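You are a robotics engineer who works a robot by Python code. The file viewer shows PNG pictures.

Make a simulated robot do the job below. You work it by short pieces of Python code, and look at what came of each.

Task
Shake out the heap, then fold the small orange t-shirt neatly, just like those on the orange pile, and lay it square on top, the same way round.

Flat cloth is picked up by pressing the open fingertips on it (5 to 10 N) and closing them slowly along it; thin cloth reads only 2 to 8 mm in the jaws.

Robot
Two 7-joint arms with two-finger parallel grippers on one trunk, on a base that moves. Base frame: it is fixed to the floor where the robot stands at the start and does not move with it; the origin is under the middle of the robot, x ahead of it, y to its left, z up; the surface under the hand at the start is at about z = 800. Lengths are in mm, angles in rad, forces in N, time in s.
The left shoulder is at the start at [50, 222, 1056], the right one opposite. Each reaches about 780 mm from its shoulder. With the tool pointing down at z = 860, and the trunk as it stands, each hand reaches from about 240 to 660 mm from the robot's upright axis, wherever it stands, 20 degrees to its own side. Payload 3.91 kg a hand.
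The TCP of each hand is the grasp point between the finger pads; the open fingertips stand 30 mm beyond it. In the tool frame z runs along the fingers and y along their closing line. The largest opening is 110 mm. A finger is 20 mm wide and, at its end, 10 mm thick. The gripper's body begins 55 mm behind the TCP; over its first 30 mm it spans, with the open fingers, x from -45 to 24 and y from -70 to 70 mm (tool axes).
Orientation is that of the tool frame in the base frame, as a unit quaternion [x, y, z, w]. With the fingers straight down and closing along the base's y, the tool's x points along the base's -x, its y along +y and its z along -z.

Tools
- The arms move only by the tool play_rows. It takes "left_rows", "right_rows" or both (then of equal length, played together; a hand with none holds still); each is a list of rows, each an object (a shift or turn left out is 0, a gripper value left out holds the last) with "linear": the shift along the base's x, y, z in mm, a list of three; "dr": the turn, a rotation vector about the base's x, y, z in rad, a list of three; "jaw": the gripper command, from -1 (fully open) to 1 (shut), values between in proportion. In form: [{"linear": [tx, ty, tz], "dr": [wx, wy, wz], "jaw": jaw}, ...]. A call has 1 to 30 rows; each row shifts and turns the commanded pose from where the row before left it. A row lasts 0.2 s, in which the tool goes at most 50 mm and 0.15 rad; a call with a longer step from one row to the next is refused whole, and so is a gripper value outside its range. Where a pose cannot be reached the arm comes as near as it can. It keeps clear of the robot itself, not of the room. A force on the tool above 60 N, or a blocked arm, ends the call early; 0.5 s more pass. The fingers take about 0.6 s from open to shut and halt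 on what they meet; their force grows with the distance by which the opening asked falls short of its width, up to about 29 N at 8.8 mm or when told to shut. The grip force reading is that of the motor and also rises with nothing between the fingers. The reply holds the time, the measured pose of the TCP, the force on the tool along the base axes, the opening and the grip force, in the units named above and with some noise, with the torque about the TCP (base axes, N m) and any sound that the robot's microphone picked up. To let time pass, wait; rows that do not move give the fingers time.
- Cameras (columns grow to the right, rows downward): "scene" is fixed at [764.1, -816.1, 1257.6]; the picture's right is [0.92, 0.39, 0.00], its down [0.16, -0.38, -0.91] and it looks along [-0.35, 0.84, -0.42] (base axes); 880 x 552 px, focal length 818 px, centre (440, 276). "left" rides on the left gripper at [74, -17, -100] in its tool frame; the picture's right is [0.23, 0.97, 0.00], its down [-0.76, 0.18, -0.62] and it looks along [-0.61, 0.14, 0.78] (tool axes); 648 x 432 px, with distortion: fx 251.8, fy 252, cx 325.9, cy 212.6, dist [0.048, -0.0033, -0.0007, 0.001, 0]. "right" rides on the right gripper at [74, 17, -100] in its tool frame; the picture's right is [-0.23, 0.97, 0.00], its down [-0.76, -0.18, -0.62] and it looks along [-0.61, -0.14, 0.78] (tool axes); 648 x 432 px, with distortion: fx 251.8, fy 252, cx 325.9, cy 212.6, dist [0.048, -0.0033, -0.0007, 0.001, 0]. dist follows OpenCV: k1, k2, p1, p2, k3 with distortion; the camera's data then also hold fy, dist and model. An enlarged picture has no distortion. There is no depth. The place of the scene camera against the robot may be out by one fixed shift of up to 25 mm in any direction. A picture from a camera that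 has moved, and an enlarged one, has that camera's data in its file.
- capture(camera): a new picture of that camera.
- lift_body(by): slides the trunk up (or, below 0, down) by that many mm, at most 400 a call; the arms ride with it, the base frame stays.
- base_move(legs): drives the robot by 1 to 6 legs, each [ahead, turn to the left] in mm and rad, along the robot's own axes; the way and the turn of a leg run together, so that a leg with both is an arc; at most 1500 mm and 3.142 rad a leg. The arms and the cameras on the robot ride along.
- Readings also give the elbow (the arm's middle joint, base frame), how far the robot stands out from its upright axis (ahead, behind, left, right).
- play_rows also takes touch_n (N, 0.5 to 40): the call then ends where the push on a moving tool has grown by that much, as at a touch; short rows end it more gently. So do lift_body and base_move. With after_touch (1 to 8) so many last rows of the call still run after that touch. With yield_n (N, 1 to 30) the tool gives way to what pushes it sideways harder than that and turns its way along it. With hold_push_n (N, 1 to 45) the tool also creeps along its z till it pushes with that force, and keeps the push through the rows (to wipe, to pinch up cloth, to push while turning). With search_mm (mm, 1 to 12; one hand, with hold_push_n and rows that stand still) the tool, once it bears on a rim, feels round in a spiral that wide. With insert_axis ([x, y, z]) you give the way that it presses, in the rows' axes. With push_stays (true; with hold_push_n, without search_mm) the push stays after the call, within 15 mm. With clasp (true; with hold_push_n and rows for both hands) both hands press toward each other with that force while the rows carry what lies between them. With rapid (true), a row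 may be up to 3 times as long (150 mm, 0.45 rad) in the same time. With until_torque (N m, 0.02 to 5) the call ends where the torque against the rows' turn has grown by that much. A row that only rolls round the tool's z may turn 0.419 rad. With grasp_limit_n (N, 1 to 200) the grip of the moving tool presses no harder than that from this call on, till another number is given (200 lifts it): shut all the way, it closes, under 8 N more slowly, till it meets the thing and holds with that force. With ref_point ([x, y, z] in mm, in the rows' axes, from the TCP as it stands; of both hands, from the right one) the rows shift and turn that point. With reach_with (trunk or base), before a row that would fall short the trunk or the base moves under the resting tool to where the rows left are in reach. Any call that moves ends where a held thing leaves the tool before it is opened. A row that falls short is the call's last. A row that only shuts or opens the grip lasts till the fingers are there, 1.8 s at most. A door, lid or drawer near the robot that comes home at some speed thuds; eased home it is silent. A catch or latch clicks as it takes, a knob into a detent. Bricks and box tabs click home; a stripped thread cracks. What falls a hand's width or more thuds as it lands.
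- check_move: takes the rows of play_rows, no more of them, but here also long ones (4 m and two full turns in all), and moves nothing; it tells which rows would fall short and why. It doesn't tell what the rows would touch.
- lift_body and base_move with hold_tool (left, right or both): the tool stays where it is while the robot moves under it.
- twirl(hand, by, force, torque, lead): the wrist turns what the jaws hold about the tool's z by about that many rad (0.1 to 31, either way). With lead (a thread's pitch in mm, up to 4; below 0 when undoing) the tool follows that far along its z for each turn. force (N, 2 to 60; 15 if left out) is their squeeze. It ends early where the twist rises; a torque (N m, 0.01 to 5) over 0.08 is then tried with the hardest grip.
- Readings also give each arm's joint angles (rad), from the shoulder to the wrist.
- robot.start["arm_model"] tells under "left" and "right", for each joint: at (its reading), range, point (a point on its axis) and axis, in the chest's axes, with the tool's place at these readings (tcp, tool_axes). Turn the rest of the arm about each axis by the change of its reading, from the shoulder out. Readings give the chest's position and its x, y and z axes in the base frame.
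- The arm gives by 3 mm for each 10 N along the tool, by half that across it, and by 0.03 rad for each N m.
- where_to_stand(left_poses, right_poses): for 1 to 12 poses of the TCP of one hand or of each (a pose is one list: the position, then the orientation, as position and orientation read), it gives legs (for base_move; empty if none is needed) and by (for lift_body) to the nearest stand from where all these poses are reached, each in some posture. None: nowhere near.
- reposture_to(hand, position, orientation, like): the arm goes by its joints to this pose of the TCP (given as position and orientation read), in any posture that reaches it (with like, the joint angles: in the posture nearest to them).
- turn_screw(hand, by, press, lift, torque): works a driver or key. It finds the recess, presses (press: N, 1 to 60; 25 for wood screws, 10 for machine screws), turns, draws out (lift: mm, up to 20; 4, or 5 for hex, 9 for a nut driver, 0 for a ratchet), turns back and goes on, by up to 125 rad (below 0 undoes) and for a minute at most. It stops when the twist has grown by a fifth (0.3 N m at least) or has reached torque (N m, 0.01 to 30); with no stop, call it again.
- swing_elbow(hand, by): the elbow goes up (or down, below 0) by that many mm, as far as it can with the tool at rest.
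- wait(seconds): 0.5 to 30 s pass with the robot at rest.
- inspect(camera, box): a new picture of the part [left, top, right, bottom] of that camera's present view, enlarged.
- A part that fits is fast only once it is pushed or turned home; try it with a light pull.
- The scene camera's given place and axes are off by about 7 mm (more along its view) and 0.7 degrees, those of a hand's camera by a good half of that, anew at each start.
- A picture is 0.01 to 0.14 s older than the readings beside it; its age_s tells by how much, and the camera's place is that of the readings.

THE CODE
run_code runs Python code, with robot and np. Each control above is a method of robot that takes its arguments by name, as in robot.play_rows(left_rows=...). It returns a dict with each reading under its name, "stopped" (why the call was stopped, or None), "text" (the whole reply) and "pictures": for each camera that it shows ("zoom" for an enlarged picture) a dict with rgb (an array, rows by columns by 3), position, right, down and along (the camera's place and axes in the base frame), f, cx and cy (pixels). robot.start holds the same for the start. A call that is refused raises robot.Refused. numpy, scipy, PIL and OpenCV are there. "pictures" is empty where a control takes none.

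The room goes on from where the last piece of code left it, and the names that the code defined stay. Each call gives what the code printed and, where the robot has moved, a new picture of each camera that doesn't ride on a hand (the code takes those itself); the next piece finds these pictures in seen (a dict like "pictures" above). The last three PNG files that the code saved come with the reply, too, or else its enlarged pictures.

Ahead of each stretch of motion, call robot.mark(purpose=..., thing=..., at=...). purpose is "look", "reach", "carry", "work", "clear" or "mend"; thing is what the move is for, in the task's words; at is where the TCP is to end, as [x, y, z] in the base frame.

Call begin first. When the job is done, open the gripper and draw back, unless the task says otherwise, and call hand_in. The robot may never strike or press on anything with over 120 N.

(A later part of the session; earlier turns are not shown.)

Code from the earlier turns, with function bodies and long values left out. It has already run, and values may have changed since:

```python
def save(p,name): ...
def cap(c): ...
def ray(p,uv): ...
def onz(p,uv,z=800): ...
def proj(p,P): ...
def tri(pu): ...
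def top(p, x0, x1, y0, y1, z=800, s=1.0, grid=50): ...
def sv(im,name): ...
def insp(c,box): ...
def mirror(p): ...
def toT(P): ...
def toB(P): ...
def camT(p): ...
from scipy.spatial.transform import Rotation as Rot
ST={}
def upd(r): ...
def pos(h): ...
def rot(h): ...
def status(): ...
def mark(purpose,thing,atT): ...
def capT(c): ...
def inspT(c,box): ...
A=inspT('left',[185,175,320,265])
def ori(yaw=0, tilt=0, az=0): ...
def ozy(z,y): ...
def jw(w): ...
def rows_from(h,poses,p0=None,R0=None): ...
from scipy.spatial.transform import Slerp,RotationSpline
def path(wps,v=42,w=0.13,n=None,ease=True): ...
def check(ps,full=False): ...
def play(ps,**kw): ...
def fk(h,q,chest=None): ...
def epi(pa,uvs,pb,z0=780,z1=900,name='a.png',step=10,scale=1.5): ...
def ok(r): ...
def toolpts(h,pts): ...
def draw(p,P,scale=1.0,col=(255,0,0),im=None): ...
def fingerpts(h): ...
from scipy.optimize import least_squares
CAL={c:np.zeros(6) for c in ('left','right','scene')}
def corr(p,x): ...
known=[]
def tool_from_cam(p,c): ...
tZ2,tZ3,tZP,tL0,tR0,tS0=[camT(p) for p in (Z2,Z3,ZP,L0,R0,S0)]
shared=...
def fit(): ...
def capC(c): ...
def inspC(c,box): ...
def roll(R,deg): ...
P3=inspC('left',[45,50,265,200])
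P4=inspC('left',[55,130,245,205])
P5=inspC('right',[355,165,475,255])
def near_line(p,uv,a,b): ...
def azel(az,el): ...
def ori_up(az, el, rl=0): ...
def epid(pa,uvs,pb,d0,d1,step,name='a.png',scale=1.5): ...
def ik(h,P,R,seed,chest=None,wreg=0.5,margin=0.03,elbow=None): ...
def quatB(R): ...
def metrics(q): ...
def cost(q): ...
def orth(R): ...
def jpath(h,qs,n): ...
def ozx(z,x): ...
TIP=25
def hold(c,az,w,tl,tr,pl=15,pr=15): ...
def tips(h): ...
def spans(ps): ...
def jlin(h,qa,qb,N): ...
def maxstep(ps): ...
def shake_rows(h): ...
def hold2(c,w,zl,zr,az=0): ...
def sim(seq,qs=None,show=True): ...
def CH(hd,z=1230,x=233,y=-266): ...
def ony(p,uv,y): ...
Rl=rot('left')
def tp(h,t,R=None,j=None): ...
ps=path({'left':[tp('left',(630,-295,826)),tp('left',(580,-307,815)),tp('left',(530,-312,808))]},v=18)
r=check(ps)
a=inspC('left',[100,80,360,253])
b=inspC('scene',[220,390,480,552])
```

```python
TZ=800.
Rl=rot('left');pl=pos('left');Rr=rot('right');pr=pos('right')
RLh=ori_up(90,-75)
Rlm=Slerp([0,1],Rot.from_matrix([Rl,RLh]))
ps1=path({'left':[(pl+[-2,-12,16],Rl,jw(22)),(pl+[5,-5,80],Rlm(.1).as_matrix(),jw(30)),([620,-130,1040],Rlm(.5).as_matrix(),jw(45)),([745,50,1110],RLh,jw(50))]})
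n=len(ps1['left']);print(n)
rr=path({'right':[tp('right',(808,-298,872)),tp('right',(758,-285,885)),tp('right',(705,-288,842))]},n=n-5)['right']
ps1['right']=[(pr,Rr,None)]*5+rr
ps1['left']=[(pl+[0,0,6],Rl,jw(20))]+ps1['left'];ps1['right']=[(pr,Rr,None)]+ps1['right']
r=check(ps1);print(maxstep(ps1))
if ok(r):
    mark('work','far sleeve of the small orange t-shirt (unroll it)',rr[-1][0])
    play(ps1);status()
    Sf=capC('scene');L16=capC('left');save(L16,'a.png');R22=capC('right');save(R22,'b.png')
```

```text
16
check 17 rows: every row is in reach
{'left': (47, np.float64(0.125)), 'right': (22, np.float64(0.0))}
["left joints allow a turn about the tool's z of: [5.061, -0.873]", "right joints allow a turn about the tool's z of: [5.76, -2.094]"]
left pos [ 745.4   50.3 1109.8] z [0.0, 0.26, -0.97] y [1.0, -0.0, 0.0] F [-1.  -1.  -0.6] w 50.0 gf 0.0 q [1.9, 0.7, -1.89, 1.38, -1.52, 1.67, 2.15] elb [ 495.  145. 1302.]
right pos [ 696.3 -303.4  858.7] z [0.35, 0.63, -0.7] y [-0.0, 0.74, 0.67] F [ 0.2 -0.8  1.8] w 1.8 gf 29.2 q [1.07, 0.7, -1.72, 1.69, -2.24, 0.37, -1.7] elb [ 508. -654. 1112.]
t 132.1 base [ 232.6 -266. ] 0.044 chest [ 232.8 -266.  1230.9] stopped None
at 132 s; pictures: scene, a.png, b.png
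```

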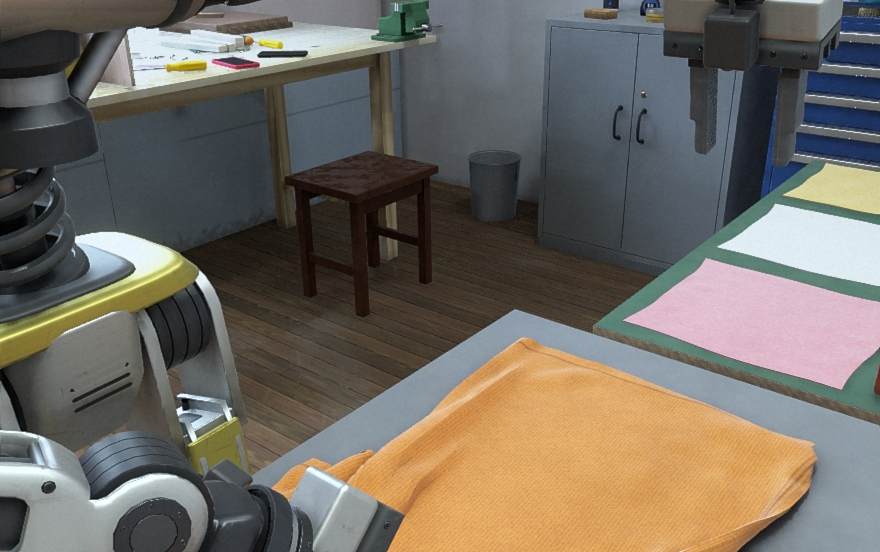

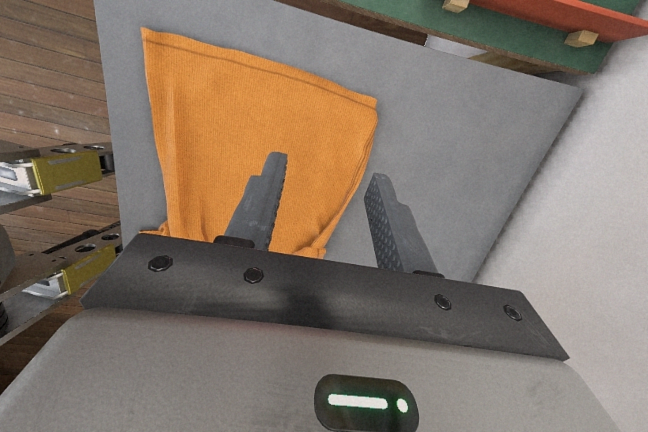

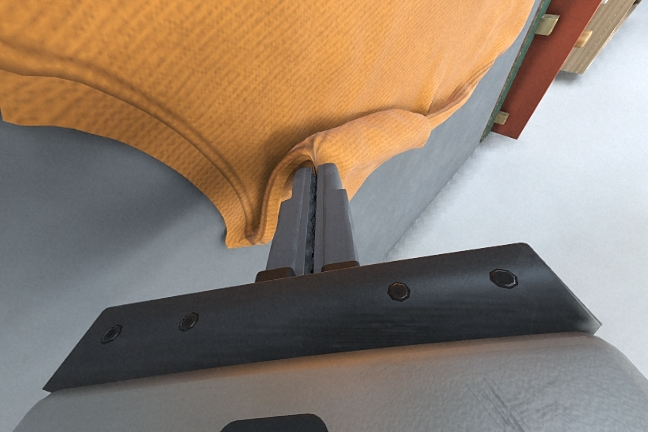

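```python
Rr=rot('right');pr=pos('right')
RRh=ori_up(90,-72)
Rm=Slerp([0,1],Rot.from_matrix([Rr,RRh]))
ps=path({'right':[(pr+[-5,-28,22],Rr,jw(22)),(pr+[5,-10,110],Rm(.2).as_matrix(),jw(35)),([745,-190,1120],RRh,jw(50))]})
ps['right']=[(pr,Rr,jw(20))]+ps['right']
r=check(ps)
if ok(r):
    mark('reach','far cuff of the small orange t-shirt',[745,-190,980])
    play(ps);status()
    Rtop=capC('right');save(Rtop,'b.png');Sf=capC('scene')
```

```text
check 15 rows: every row is in reach
["right joints allow a turn about the tool's z of: [3.491, -2.443]"]
left pos [ 745.7   50.1 1109.9] z [0.0, 0.26, -0.97] y [1.0, -0.0, 0.0] F [-0.4  1.1 -1. ] w 50.0 gf 0.0 q [1.9, 0.7, -1.89, 1.38, -1.52, 1.67, 2.15] elb [ 495.  145. 1302.]
right pos [ 744.7 -190.1 1119.8] z [-0.0, 0.31, -0.95] y [1.0, 0.0, -0.0] F [-1.4 -1.1  0.3] w 49.7 gf 0.0 q [1.63, 0.11, -1.42, 1.12, -1.43, 1.47, -0.51] elb [ 589. -487. 1252.]
t 135.9 base [ 232.6 -266. ] 0.044 chest [ 232.8 -266.1 1231.1] stopped None
at 136 s; pictures: scene, b.png
```

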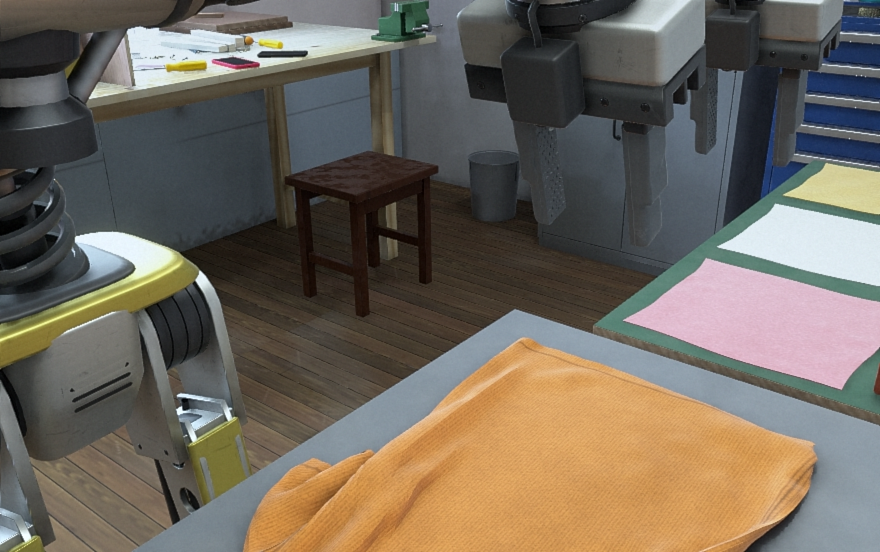

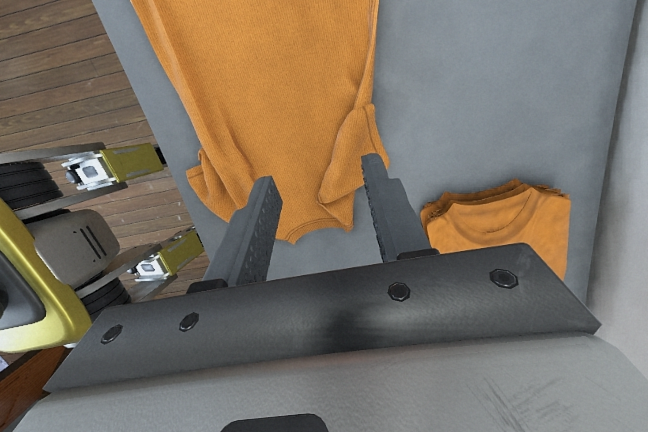

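```python
Ra=inspC('right',[160,60,430,260]);save(Ra,'a.png')
La=inspC('left',[110,10,420,270])
sv(top(Ra,400,950,-400,0,z=806,s=2),'b.png')
sv(top(La,400,950,-200,230,z=806,s=2),'c.png')
Sa=inspC('scene',[480,30,860,270]);tl1=(pos('left'),rot('left'),ST['left_grip_width']);tr1=(pos('right'),rot('right'),ST['right_grip_width'])
Ltop=capC('left')
```

```text
at 136 s; pictures: a.png, b.png, c.png
```

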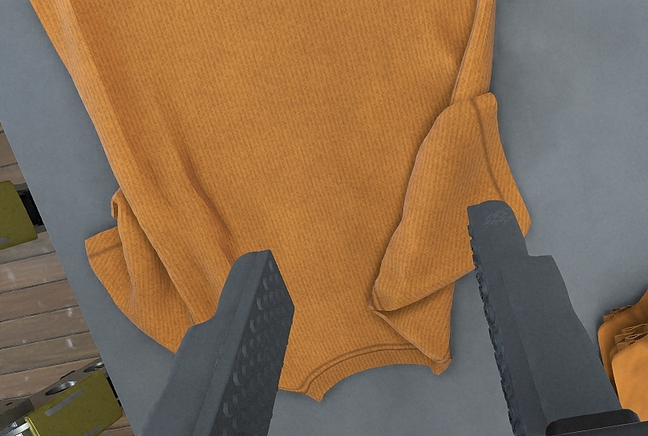

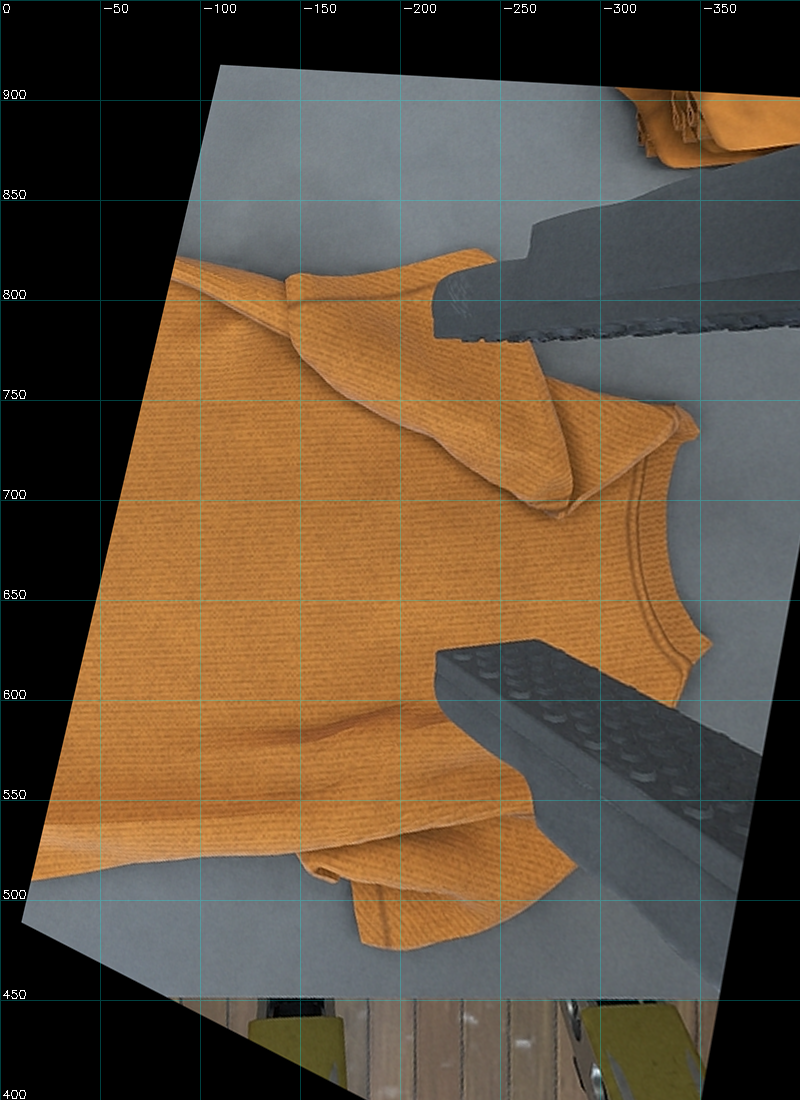

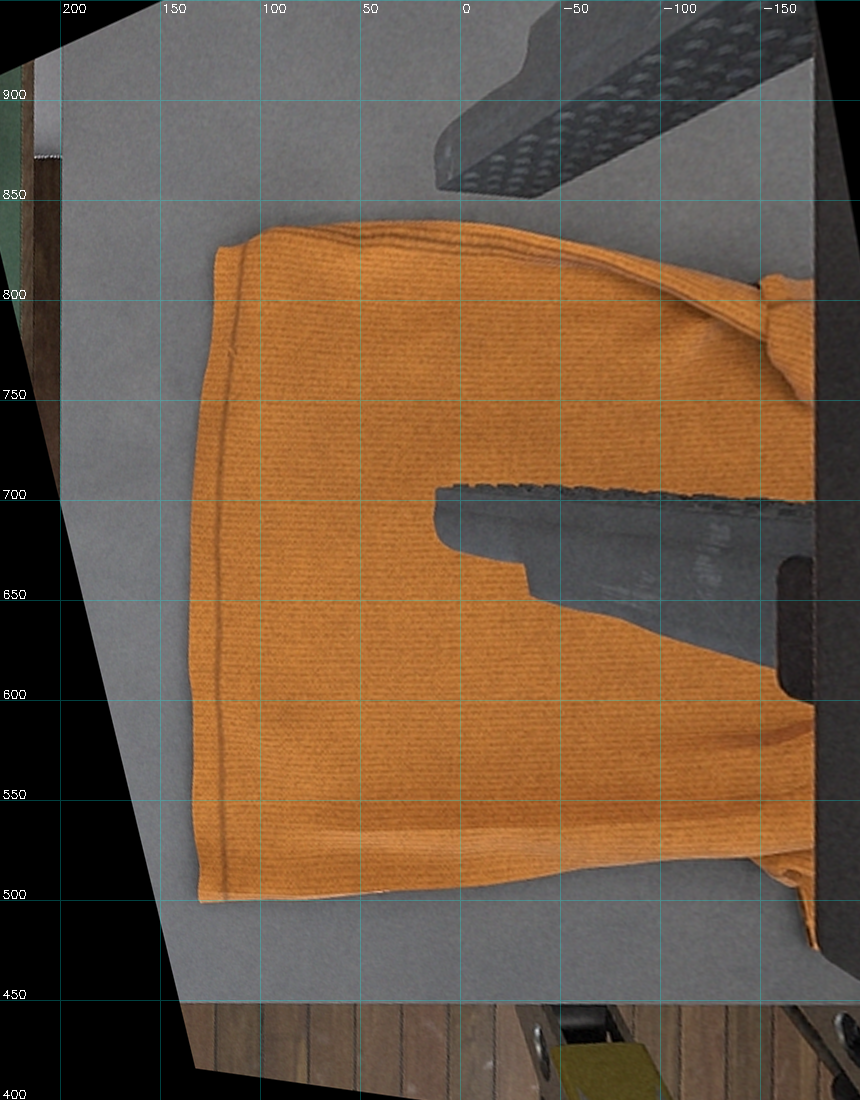

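```python
sv(draw(Sa,np.r_[fingerpts('left'),fingerpts('right')],1.3),'a.png')
sv(top(Sf,400,950,-330,230,z=806,s=1.8),'b.png')
Pp_=inspC('right',[410,165,590,285]);save(Pp_,'c.png')
```

```text
at 136 s; pictures: a.png, b.png, c.png
```

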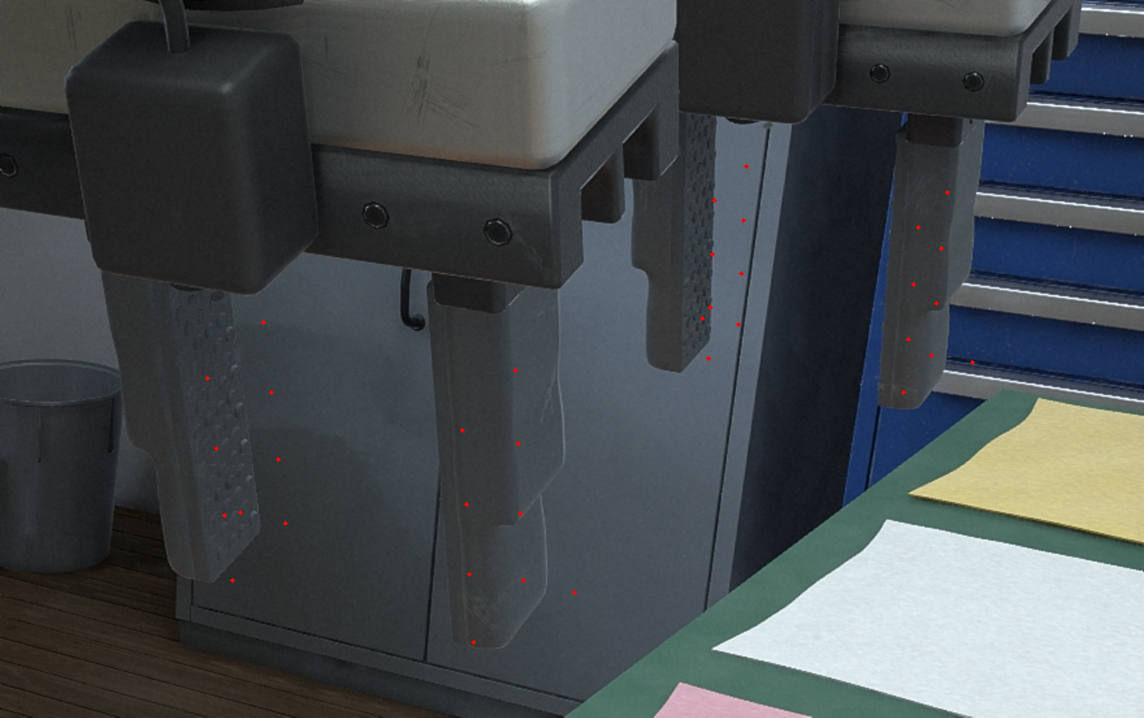

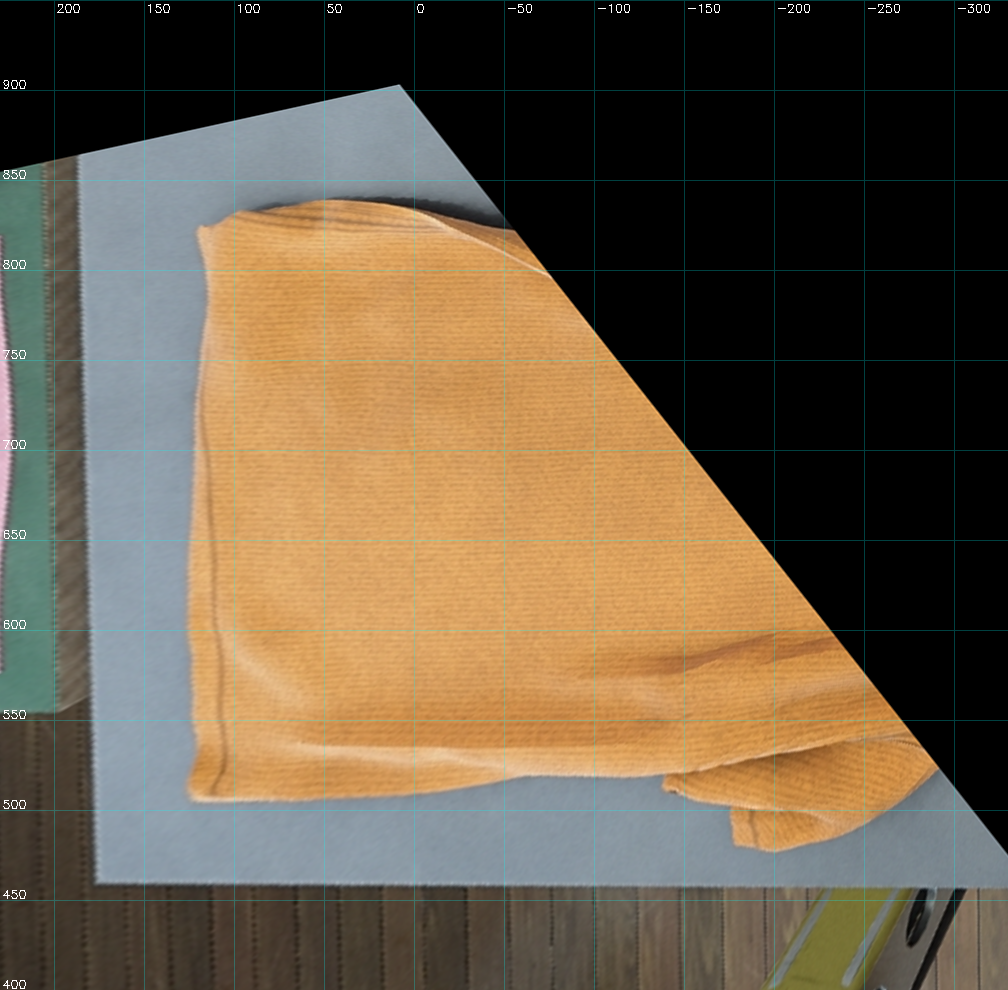

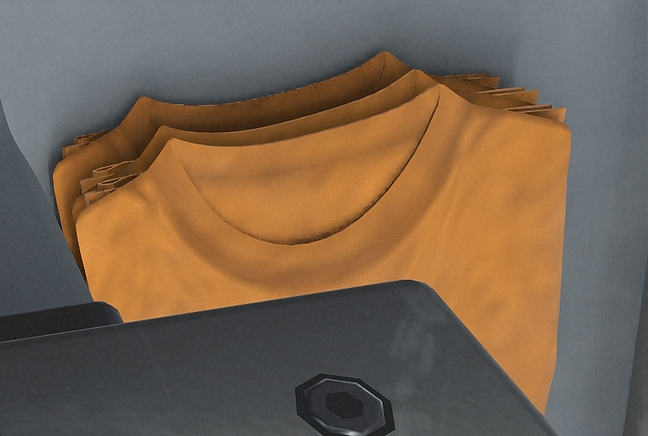

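```python
def tpt(t,pt): return t[0]+t[1]@np.array(pt,float)
for t,pt,uv in [(tr1,(-10,-1,30),(212,582)),(tr1,(10,-1,30),(260,528)),(tr1,(-10,1,30),(453,641)),(tl1,(-10,-1,30),(680,372)),(tl1,(10,-1,30),(711,338)),(tl1,(-10,1,30),(879,405))]:
    known.append(('scene',Sa['raw'],tpt(t,(pt[0],pt[1]*t[2]/2,pt[2])),np.array(uv)/1.3,2))
shared+= [
 [('right',Pp_['raw'],(173,138),2),('left',P4['raw'],(418,244),2),('left',A,(556,268),3),('left',tZP,(168,232),3)],
 [('right',Pp_['raw'],(440,84),2),('left',P4['raw'],(138,255),2),('left',tZP,(197,344),3)],
 [('right',Pp_['raw'],(141,96),2),('left',P4['raw'],(459,317),2),('left',A,(576,212),3)],
 [('right',Pp_['raw'],(386,51),2),('left',P4['raw'],(206,323),2)],
 [('left',P3['raw'],(355,132),3),('right',P5['raw'],(274,254),3),('left',A,(170,308),5)],
 [('left',Ltop['raw'],(140.5,27),.8),('scene',Sf['raw'],(523,337.5),1)],
 [('left',Ltop['raw'],(376.5,97),.8),('scene',Sf['raw'],(813,441),1)],
 [('right',Ra['raw'],(85,241),2),('scene',Sf['raw'],(314,459),1.2)],
]
def fit():
    X0=[tri([(p,uv) for c,p,uv,s in L])[0] for L in shared]
    names=['left','right','scene']
    def res(v):
        C={c:v[6*i:6*i+6]*np.array([1,1,1,.001,.001,.001]) for i,c in enumerate(names)};r=[]
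        for c,p,P,uv,s in known: r+=list((proj(corr(p,C[c]),P)[0]-uv)/s)
        for k,L in enumerate(shared):
            for c,p,uv,s in L: r+=list((proj(corr(p,C[c]),v[18+3*k:21+3*k])[0]-uv)/s)
        r+=[(v[20]-800)/1.0]
        r+=list(v[:12]/np.array([2.5,2.5,3,5,5,5]*2))+list(v[12:18]/np.array([12,12,14,8,8,8]))
        return np.array(r)
    s=least_squares(res,np.r_[np.zeros(18),np.ravel(X0)],loss='soft_l1')
    for i,c in enumerate(names): CAL[c]=s.x[6*i:6*i+6]*np.array([1,1,1,.001,.001,.001]);print(c,s.x[6*i:6*i+6])
    print(s.x[18:].reshape(-1,3));print('rms',np.sqrt(np.mean(s.fun**2)),np.abs(s.fun).max())
fit()
def rc(p,c): q=corr(p['raw'],CAL[c]);q['raw']=p['raw'];return q
Ra=rc(Ra,'right');La=rc(La,'left');Sf=rc(Sf,'scene');Rtop=rc(Rtop,'right');Ltop=rc(Ltop,'left')
print(onz(Sf,[(515.5,309),(879,424),(133,551)],800),onz(Ltop,[(580,86),(275,0),(95,0),(120,230)],800),onz(Rtop,[(92,0),(205,245),(637,0),(585,305)],800))
```

```text
left [-2.1 -2.2 -0.9 -0.4  1.5  0.3]
right [ 2.7 -3.7  2.5 -0.1  6.   7.3]
scene [  8.2   0.2   8.8  15.2 -18.2   5.3]
[[ 444.3  197.2  799.8]
 [ 723.  -155.4  810.9]
 [ 711.2 -160.   820.5]
 [ 734.1 -212.2  805.9]
 [ 631.5 -316.1  803.9]
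 [ 660.9 -280.4  819.9]
 [ 904.9 -312.   850.5]
 [ 908.5 -305.6  808.5]
 [ 862.6 -337.3  853.5]
 [ 954.4 -370.6  850.9]
 [ 906.8 -312.2  848.8]
 [1012.5 -310.1  847.8]
 [ 908.8 -305.8  808.2]
 [1017.  -307.6  804.3]
 [ 962.  -467.9  854.1]
 [ 500.8  130.   808.4]
 [ 824.1  122.8  807.3]
 [ 482.5 -181.2  811.3]]
rms 0.8057035441837845 2.509414535207469
[[ 443.5  201.6  800. ]
 [ 863.8  201.5  800. ]
 [ 444.3 -341.1  800. ]] [[1128.7  199.6  800. ]
 [ 660.7  201.5  800. ]
 [ 447.4  144.7  800. ]
 [ 441.7 -184.2  800. ]] [[ 450.6   66.3  800. ]
 [ 450.5 -327.6  800. ]
 [1141.2 -107.5  800. ]
 [1142.3 -585.6  800. ]]
at 136 s; pictures: none, as the robot has not moved
```

```python
mark('reach','far cuff and far hem corner of the small orange t-shirt',[818,112,830])
upd(robot.lift_body(by=-165));status()
RL=ori_up(90,-78);RR=roll(ori_up(90,-78),-8)
print(np.round(RR[:,0],2))
def tq(t,R,j=None,d=30): return (np.array(t,float)-d*R[:,2],R,j)
ps=path({'left':[tq((820,108,850),RL,jw(50))],'right':[tq((815,-226,850),RR,jw(46))]},v=35)
r=check(ps)
if ok(r):
    play(ps);status()
    Lb=capC('left');Rb=capC('right')
    Lz=inspC('left',[200,70,460,243]);Rz=inspC('right',[190,70,450,243])
    sv(top(Lz,740,900,20,180,z=807,s=5,grid=10),'a.png');sv(top(Rz,720,880,-300,-130,z=807,s=5,grid=10),'b.png');save(Rb,'c.png')
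```

```text
left pos [746.   50.2 945.4] z [0.0, 0.26, -0.97] y [1.0, -0.0, 0.0] F [-0.1  0.4 -0.4] w 50.0 gf 0.0 q [1.9, 0.7, -1.89, 1.37, -1.52, 1.67, 2.15] elb [ 495.  145. 1138.]
right pos [ 744.7 -189.9  955.9] z [-0.0, 0.31, -0.95] y [1.0, 0.0, -0.0] F [-1.4 -0.9  0.5] w 49.7 gf 0.2 q [1.64, 0.11, -1.42, 1.12, -1.42, 1.47, -0.51] elb [ 589. -487. 1089.]
t 138.4 base [ 232.6 -266. ] 0.044 chest [ 232.8 -266.  1065.8] stopped None
[-0.1  1.   0.2]
check 5 rows: every row is in reach
["left joints allow a turn about the tool's z of: [4.712, -1.222]", "right joints allow a turn about the tool's z of: [4.014, -1.92]"]
left pos [819.3 101.4 878.4] z [-0.0, 0.21, -0.98] y [1.0, 0.0, -0.0] F [-2.6 -0.7 -0.2] w 50.0 gf 0.0 q [1.68, 0.52, -1.88, 0.79, -1.53, 1.51, 1.79] elb [ 535.  100. 1090.]
right pos [ 814.6 -232.4  878.4] z [0.0, 0.21, -0.98] y [0.99, 0.13, 0.03] F [-0.8 -0.6  0.5] w 45.7 gf 0.1 q [1.54, -0.01, -1.5, 0.68, -1.49, 1.45, -0.98] elb [ 588. -450. 1059.]
t 139.9 base [ 232.6 -266. ] 0.044 chest [ 232.8 -266.  1065.8] stopped None
at 140 s; pictures: scene, a.png, b.png, c.png
```

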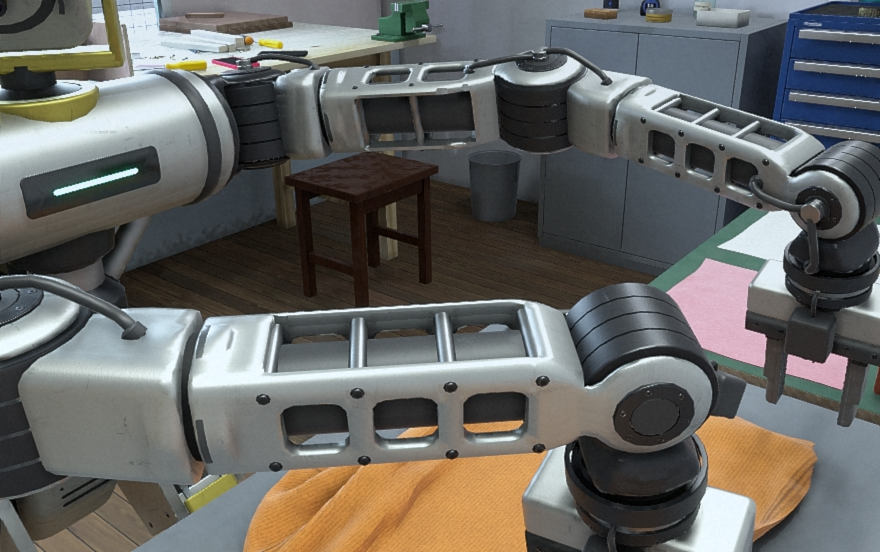

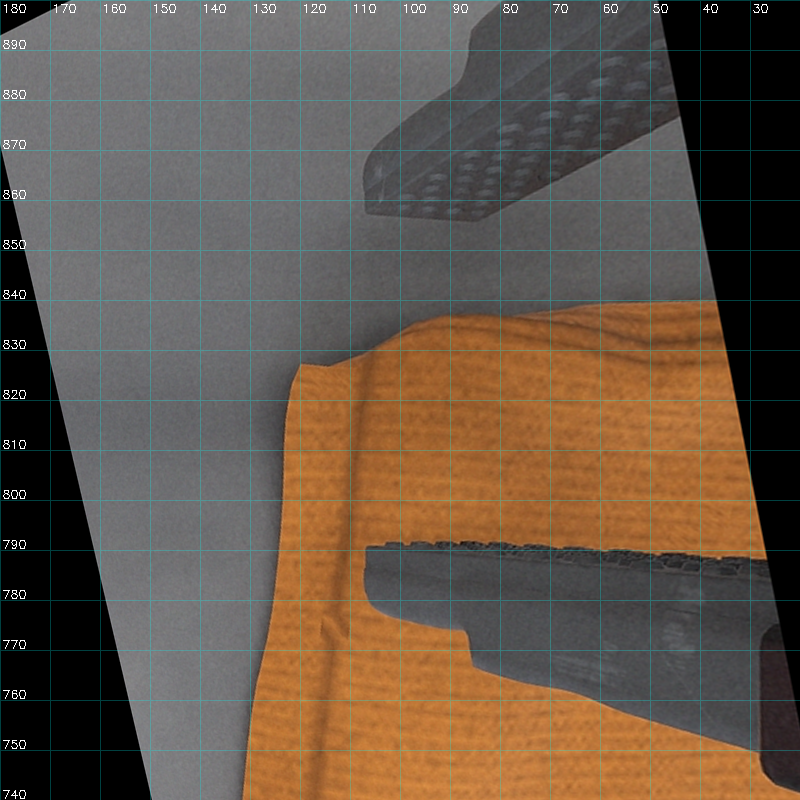

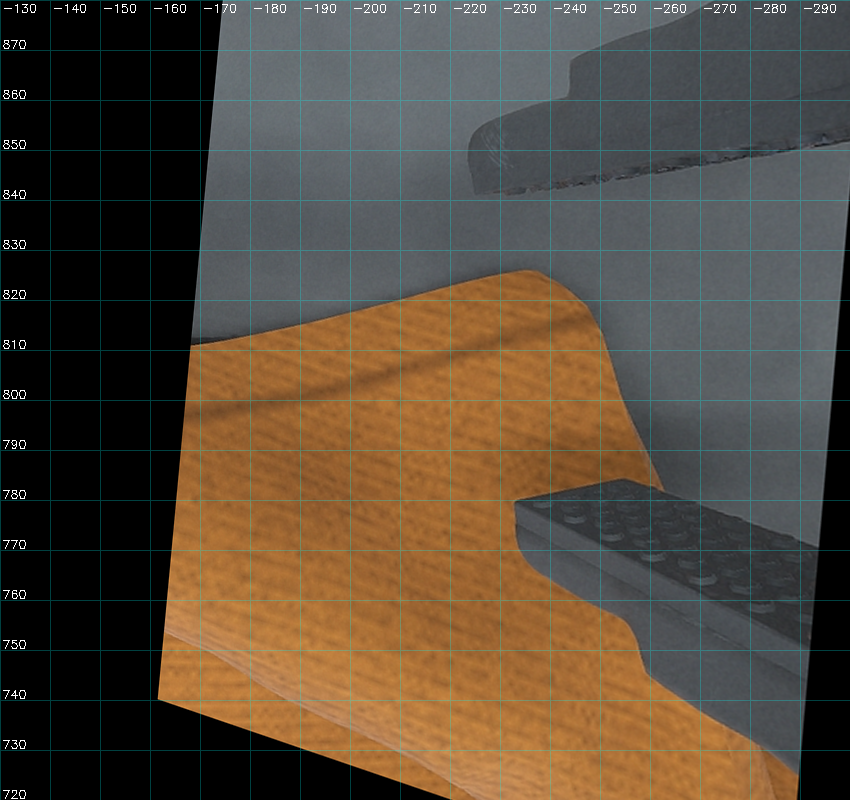

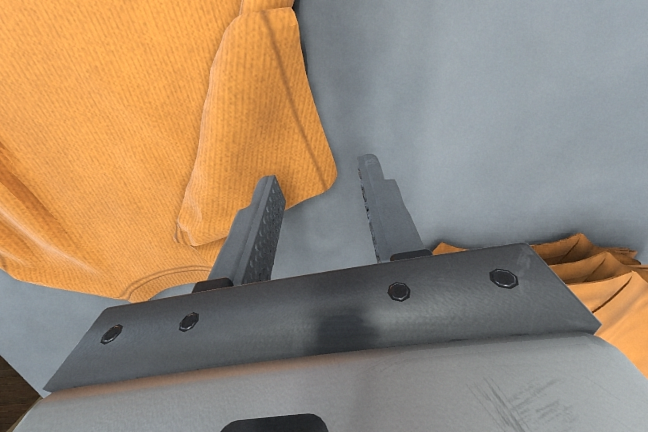

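```python
RR=roll(ori_up(90,-78),-11)
gL=np.array([818,104,806.]);gR=np.array([812,-230,806.])
ps=path({'left':[tq(gL,RL)],'right':[tq(gR,RR)]},v=18)
play(ps);status()
def pinch(spec,push=6,n=5,share=0.6):
    # spec: {hand:(inward unit vector)}; closes while the tool creeps inward, so mostly the outer finger sweeps
    ps={}
    for h,u in spec.items():
        p,R,w=pos(h),rot(h),ST[h+'_grip_width'];L=[(p,R,None)]*3
        for k in range(1,n+1):
            wk=w-(w-14)*k/n;L.append((p+np.array(u)*share*(w-wk)/2,R,jw(wk)))
        L+=[(p+np.array(u)*share*(w-4)/2,R,1),(p+np.array(u)*share*(w-4)/2,R,1),(p+np.array(u)*share*(w-4)/2,R,1)]
        ps[h]=L
    return play(ps,hold_push_n=push)
r=pinch({'left':-RL[:,1],'right':-RR[:,1]});status()
print(toolpts('left',[(-10,0,30),(10,0,30)]),toolpts('right',[(-10,0,30),(10,0,30)]))
save(inspC('left',[235,100,415,220]),'a.png');save(inspC('right',[225,100,405,220]),'b.png')
```

```text
["left joints allow a turn about the tool's z of: [4.712, -1.047]", "right joints allow a turn about the tool's z of: [4.014, -1.92]"]
left pos [818.5  98.4 835.8] z [-0.0, 0.21, -0.98] y [1.0, 0.0, -0.0] F [-0.7 -0.4  1. ] w 50.0 gf 0.0 q [1.61, 0.51, -1.89, 0.79, -1.54, 1.44, 1.82] elb [ 537.   99. 1070.]
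right pos [ 812.2 -235.8  835.1] z [-0.0, 0.21, -0.98] y [0.98, 0.18, 0.03] F [ 0.3 -0.5  0. ] w 45.7 gf 0.1 q [1.47, 0.0, -1.52, 0.7, -1.51, 1.39, -1.04] elb [ 587. -454. 1037.]
t 141.1 base [ 232.6 -266. ] 0.044 chest [ 232.8 -266.  1065.8] stopped None
["left joints allow a turn about the tool's z of: [4.887, -1.047]", "right joints allow a turn about the tool's z of: [4.014, -1.92]"]
left pos [804.9  98.5 834. ] z [0.0, 0.21, -0.98] y [1.0, 0.0, 0.0] F [ 2.1 -0.3  4.3] w 4.7 gf 5.4 q [1.62, 0.58, -1.89, 0.92, -1.56, 1.43, 1.88] elb [ 527.  115. 1073.]
right pos [ 800.4 -236.9  832.7] z [0.0, 0.21, -0.98] y [0.98, 0.19, 0.04] F [ 0.5 -0.5  6.4] w 4.3 gf 5.1 q [1.46, 0.06, -1.53, 0.83, -1.52, 1.37, -0.97] elb [ 588. -471. 1034.]
t 143.7 base [ 232.6 -266. ] 0.044 chest [ 232.1 -266.3 1065.8] stopped None
[[805.   95.  802.6]
 [805.  114.6 806.8]] [[ 802.3 -240.2  801.3]
 [ 798.5 -221.   805.4]]
at 144 s; pictures: scene, a.png, b.png
```

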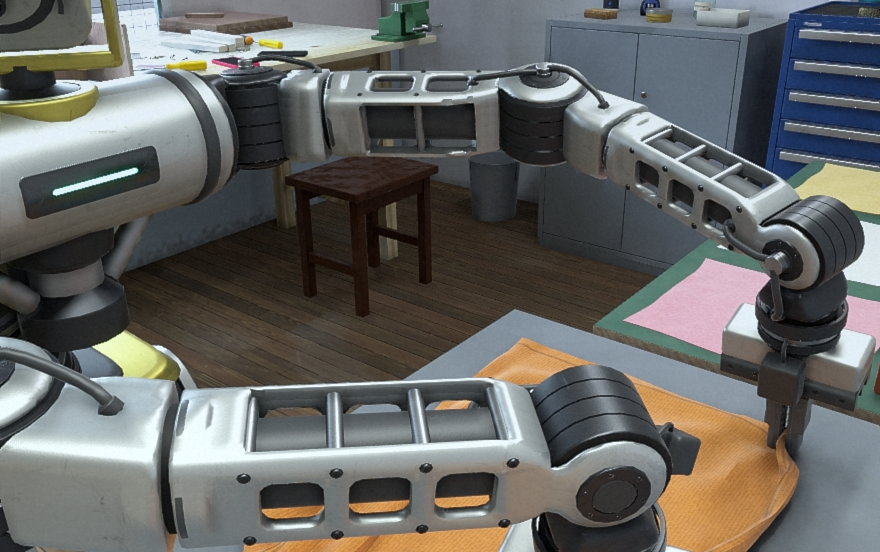

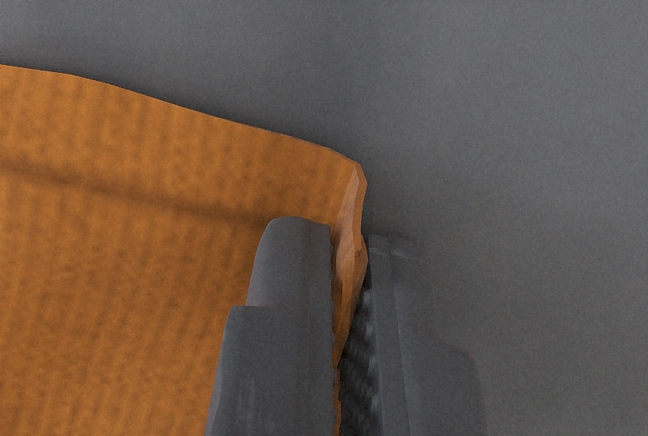

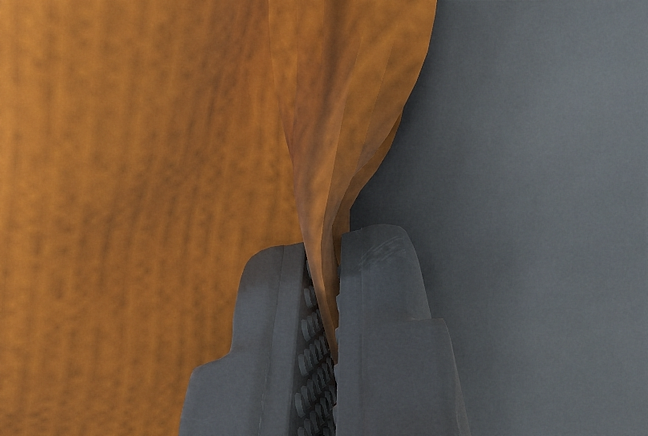

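```python
def lean(az,tilt,xaz):
    return ozx(azel(az,tilt-90),azel(xaz,0))
WL=[tq((804,105,815),RL),tq((802,105,824),lean(40,14,90)),tq((788,105,834),lean(15,24,90)),tq((768,105,834),lean(5,36,90)),tq((752,105,824),lean(0,46,90))]
WR=[tq((826,-224,858),RR),tq((832,-215,898),lean(60,16,100)),tq((780,-211,915),lean(20,20,92)),tq((718,-211,893),lean(-5,28,82)),tq((680,-211,845),lean(-15,36,75))]
ps=path({'left':WL,'right':WR},v=24)
r=check(ps)
if ok(r):
    mark('work','fold the far side of the small orange t-shirt',WR[-1][0])
    play(ps);status()
    Lb=capC('left');Rb=capC('right');Sf=capC('scene');save(Lb,'a.png');save(Rb,'b.png')
    sv(top(Rb,550,870,-400,-80,z=812,s=2.5,grid=20),'c.png')
```

```text
check 14 rows: every row is in reach
["left joints allow a turn about the tool's z of: [5.76, -0.524]", "right joints allow a turn about the tool's z of: [2.793, -3.665]"]
left pos [729.6 105.4 841.9] z [0.72, -0.0, -0.7] y [0.7, -0.0, 0.72] F [ 0.2 -2.4  0.8] w 4.3 gf 4.2 q [1.56, 1.32, -1.87, 1.94, -2.36, 0.7, 2.56] elb [ 355.  245. 1059.]
right pos [ 662.4 -206.3  866.3] z [0.57, -0.15, -0.81] y [0.78, -0.21, 0.59] F [-1.8 -0.3 -0.1] w 4.0 gf 4.6 q [1.7, -0.0, -1.83, 1.74, -2.04, 1.6, 0.52] elb [ 587. -453. 1098.]
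t 147.0 base [ 232.6 -266. ] 0.044 chest [ 232.9 -265.9 1065.8] stopped None
at 147 s; pictures: scene, a.png, b.png, c.png
```

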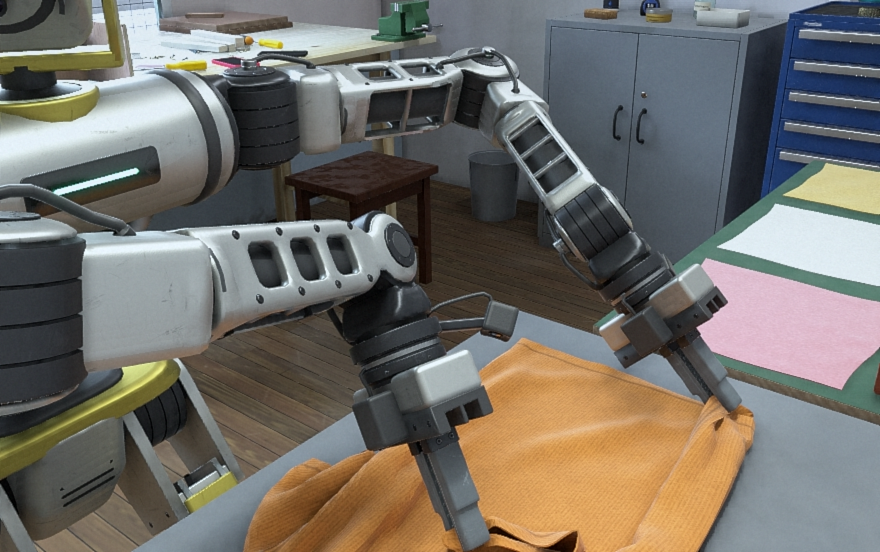

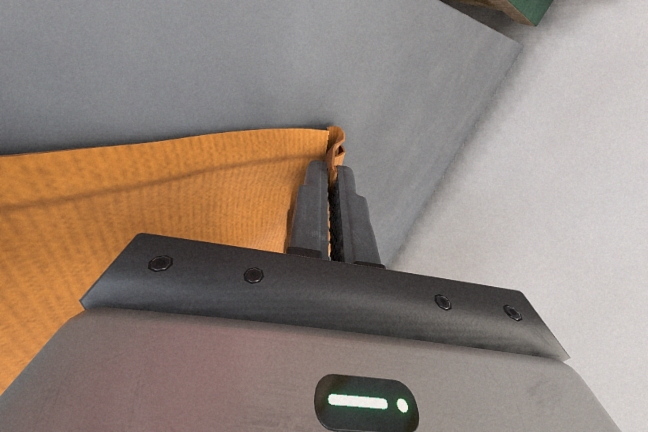

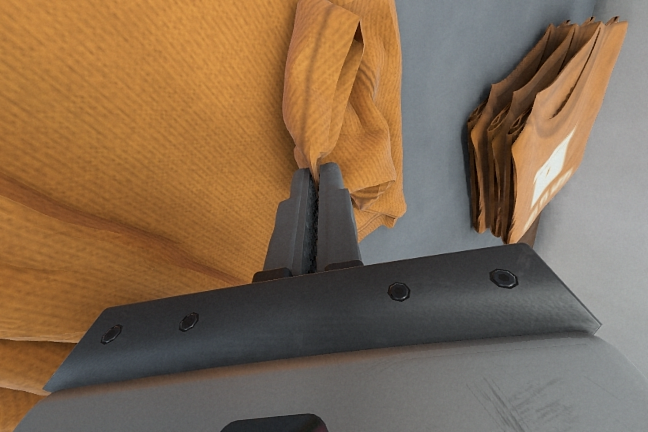

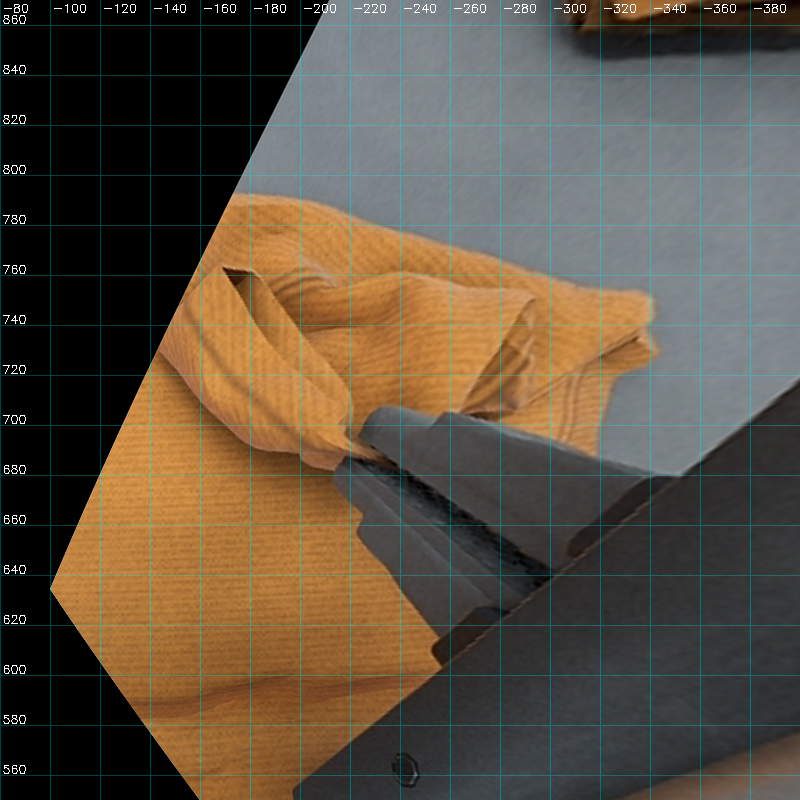

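```python
WL=[tq((762,105,830),lean(0,40,90)),tq((780,105,834),lean(5,30,90)),tq((796,105,830),lean(10,24,90))]
WR=[tq((740,-220,900),lean(0,28,85)),tq((835,-228,885),lean(20,26,100)),tq((885,-228,835),lean(28,32,115))]
ps=path({'left':WL,'right':WR},v=32)
r=check(ps)
if ok(r):
    mark('mend','far sleeve of the small orange t-shirt (pull it flat)',WR[-1][0])
    play(ps);status()
    Lb=capC('left');Rb=capC('right');Sf=capC('scene');save(Rb,'b.png')
    sv(top(Rb,620,960,-400,-80,z=808,s=2.5,grid=20),'c.png')
```

```text
check 10 rows: every row is in reach
["left joints allow a turn about the tool's z of: [5.061, -0.873]", "right joints allow a turn about the tool's z of: [4.189, -1.92]"]
left pos [784.1 103.2 857.3] z [0.4, 0.08, -0.91] y [0.92, 0.0, 0.4] F [-0.5 -1.3  0.4] w 4.3 gf 4.4 q [1.72, 0.97, -1.89, 1.51, -1.77, 1.06, 2.17] elb [ 448.  200. 1085.]
right pos [ 871.3 -236.1  859.7] z [0.46, 0.25, -0.85] y [0.77, 0.36, 0.53] F [-0.5 -1.2  0. ] w 4.0 gf 5.6 q [1.53, 0.14, -1.67, 1.0, -1.8, 0.96, -1.03] elb [ 589. -495. 1052.]
t 149.6 base [ 232.6 -266. ] 0.044 chest [ 232.7 -265.9 1064.6] stopped None
at 150 s; pictures: scene, b.png, c.png
```

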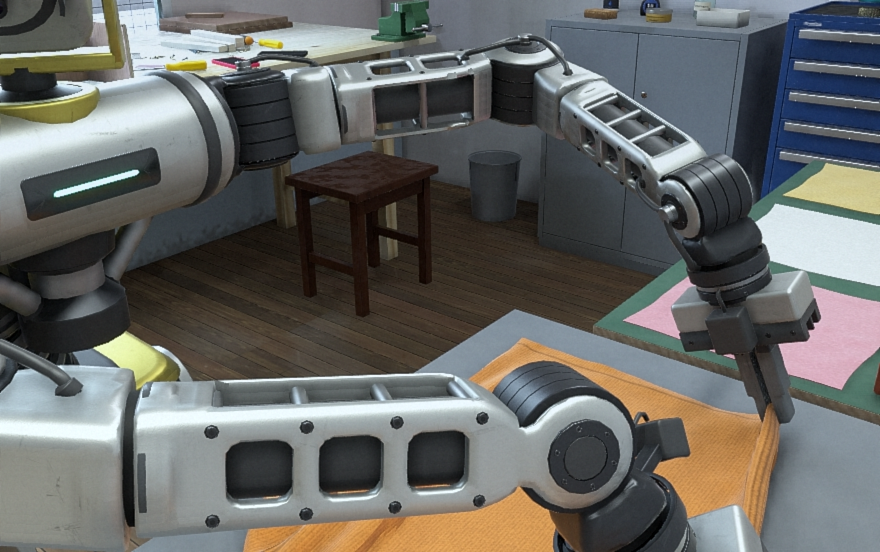

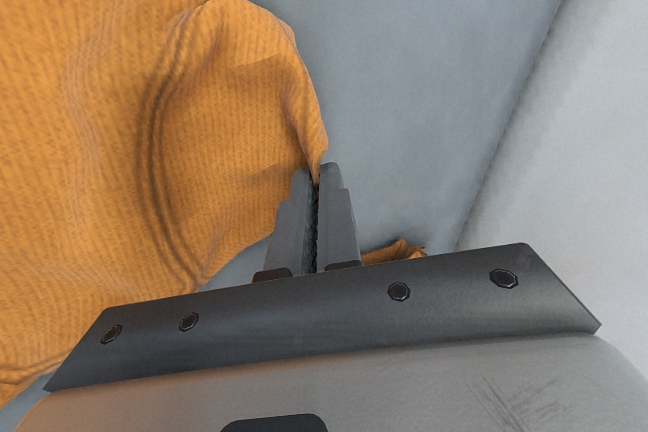

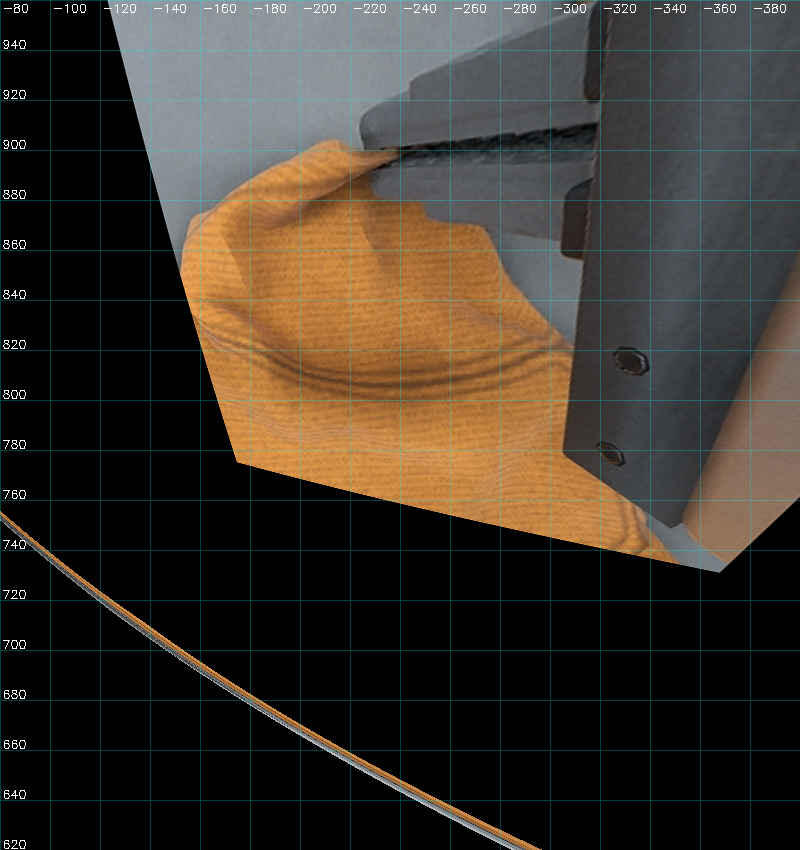

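```python
WL=[tq((793,105,831),lean(8,26,90)),tq((782,105,835),lean(5,30,90)),tq((768,105,833),lean(3,38,90)),tq((750,105,824),lean(0,46,90))]
WR=[tq((851,-223,890),lean(24,28,108)),tq((780,-222,916),lean(10,26,95)),tq((709,-222,890),lean(-5,30,84)),tq((676,-222,843),lean(-15,36,75))]
ps=path({'left':WL,'right':WR},v=24)
r=check(ps)
if ok(r):
    mark('work','fold the far side of the small orange t-shirt',WR[-1][0])
    play(ps);status()
    Lb=capC('left');Rb=capC('right');Sf=capC('scene');save(Rb,'b.png')
    sv(top(Rb,550,870,-400,-80,z=812,s=2.5,grid=20),'c.png')
    sv(top(Sf,450,900,-300,200,z=812,s=1.8,grid=20),'a.png')
```

```text
check 13 rows: every row is in reach
["left joints allow a turn about the tool's z of: [5.76, -0.524]", "right joints allow a turn about the tool's z of: [2.793, -3.665]"]
left pos [728.9 104.9 844.7] z [0.72, -0.01, -0.7] y [0.7, -0.0, 0.72] F [ 0.7 -1.9  0.2] w 4.3 gf 4.4 q [1.59, 1.32, -1.9, 1.95, -2.37, 0.69, 2.57] elb [ 354.  245. 1061.]
right pos [ 659.  -217.8  867.4] z [0.57, -0.16, -0.81] y [0.78, -0.21, 0.59] F [-0.7 -0.8  1. ] w 4.0 gf 4.5 q [1.72, 0.02, -1.85, 1.79, -2.03, 1.59, 0.54] elb [ 587. -462. 1104.]
t 152.7 base [ 232.6 -266. ] 0.044 chest [ 232.8 -266.1 1065.9] stopped None
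at 153 s; pictures: scene, b.png, c.png, a.png
```

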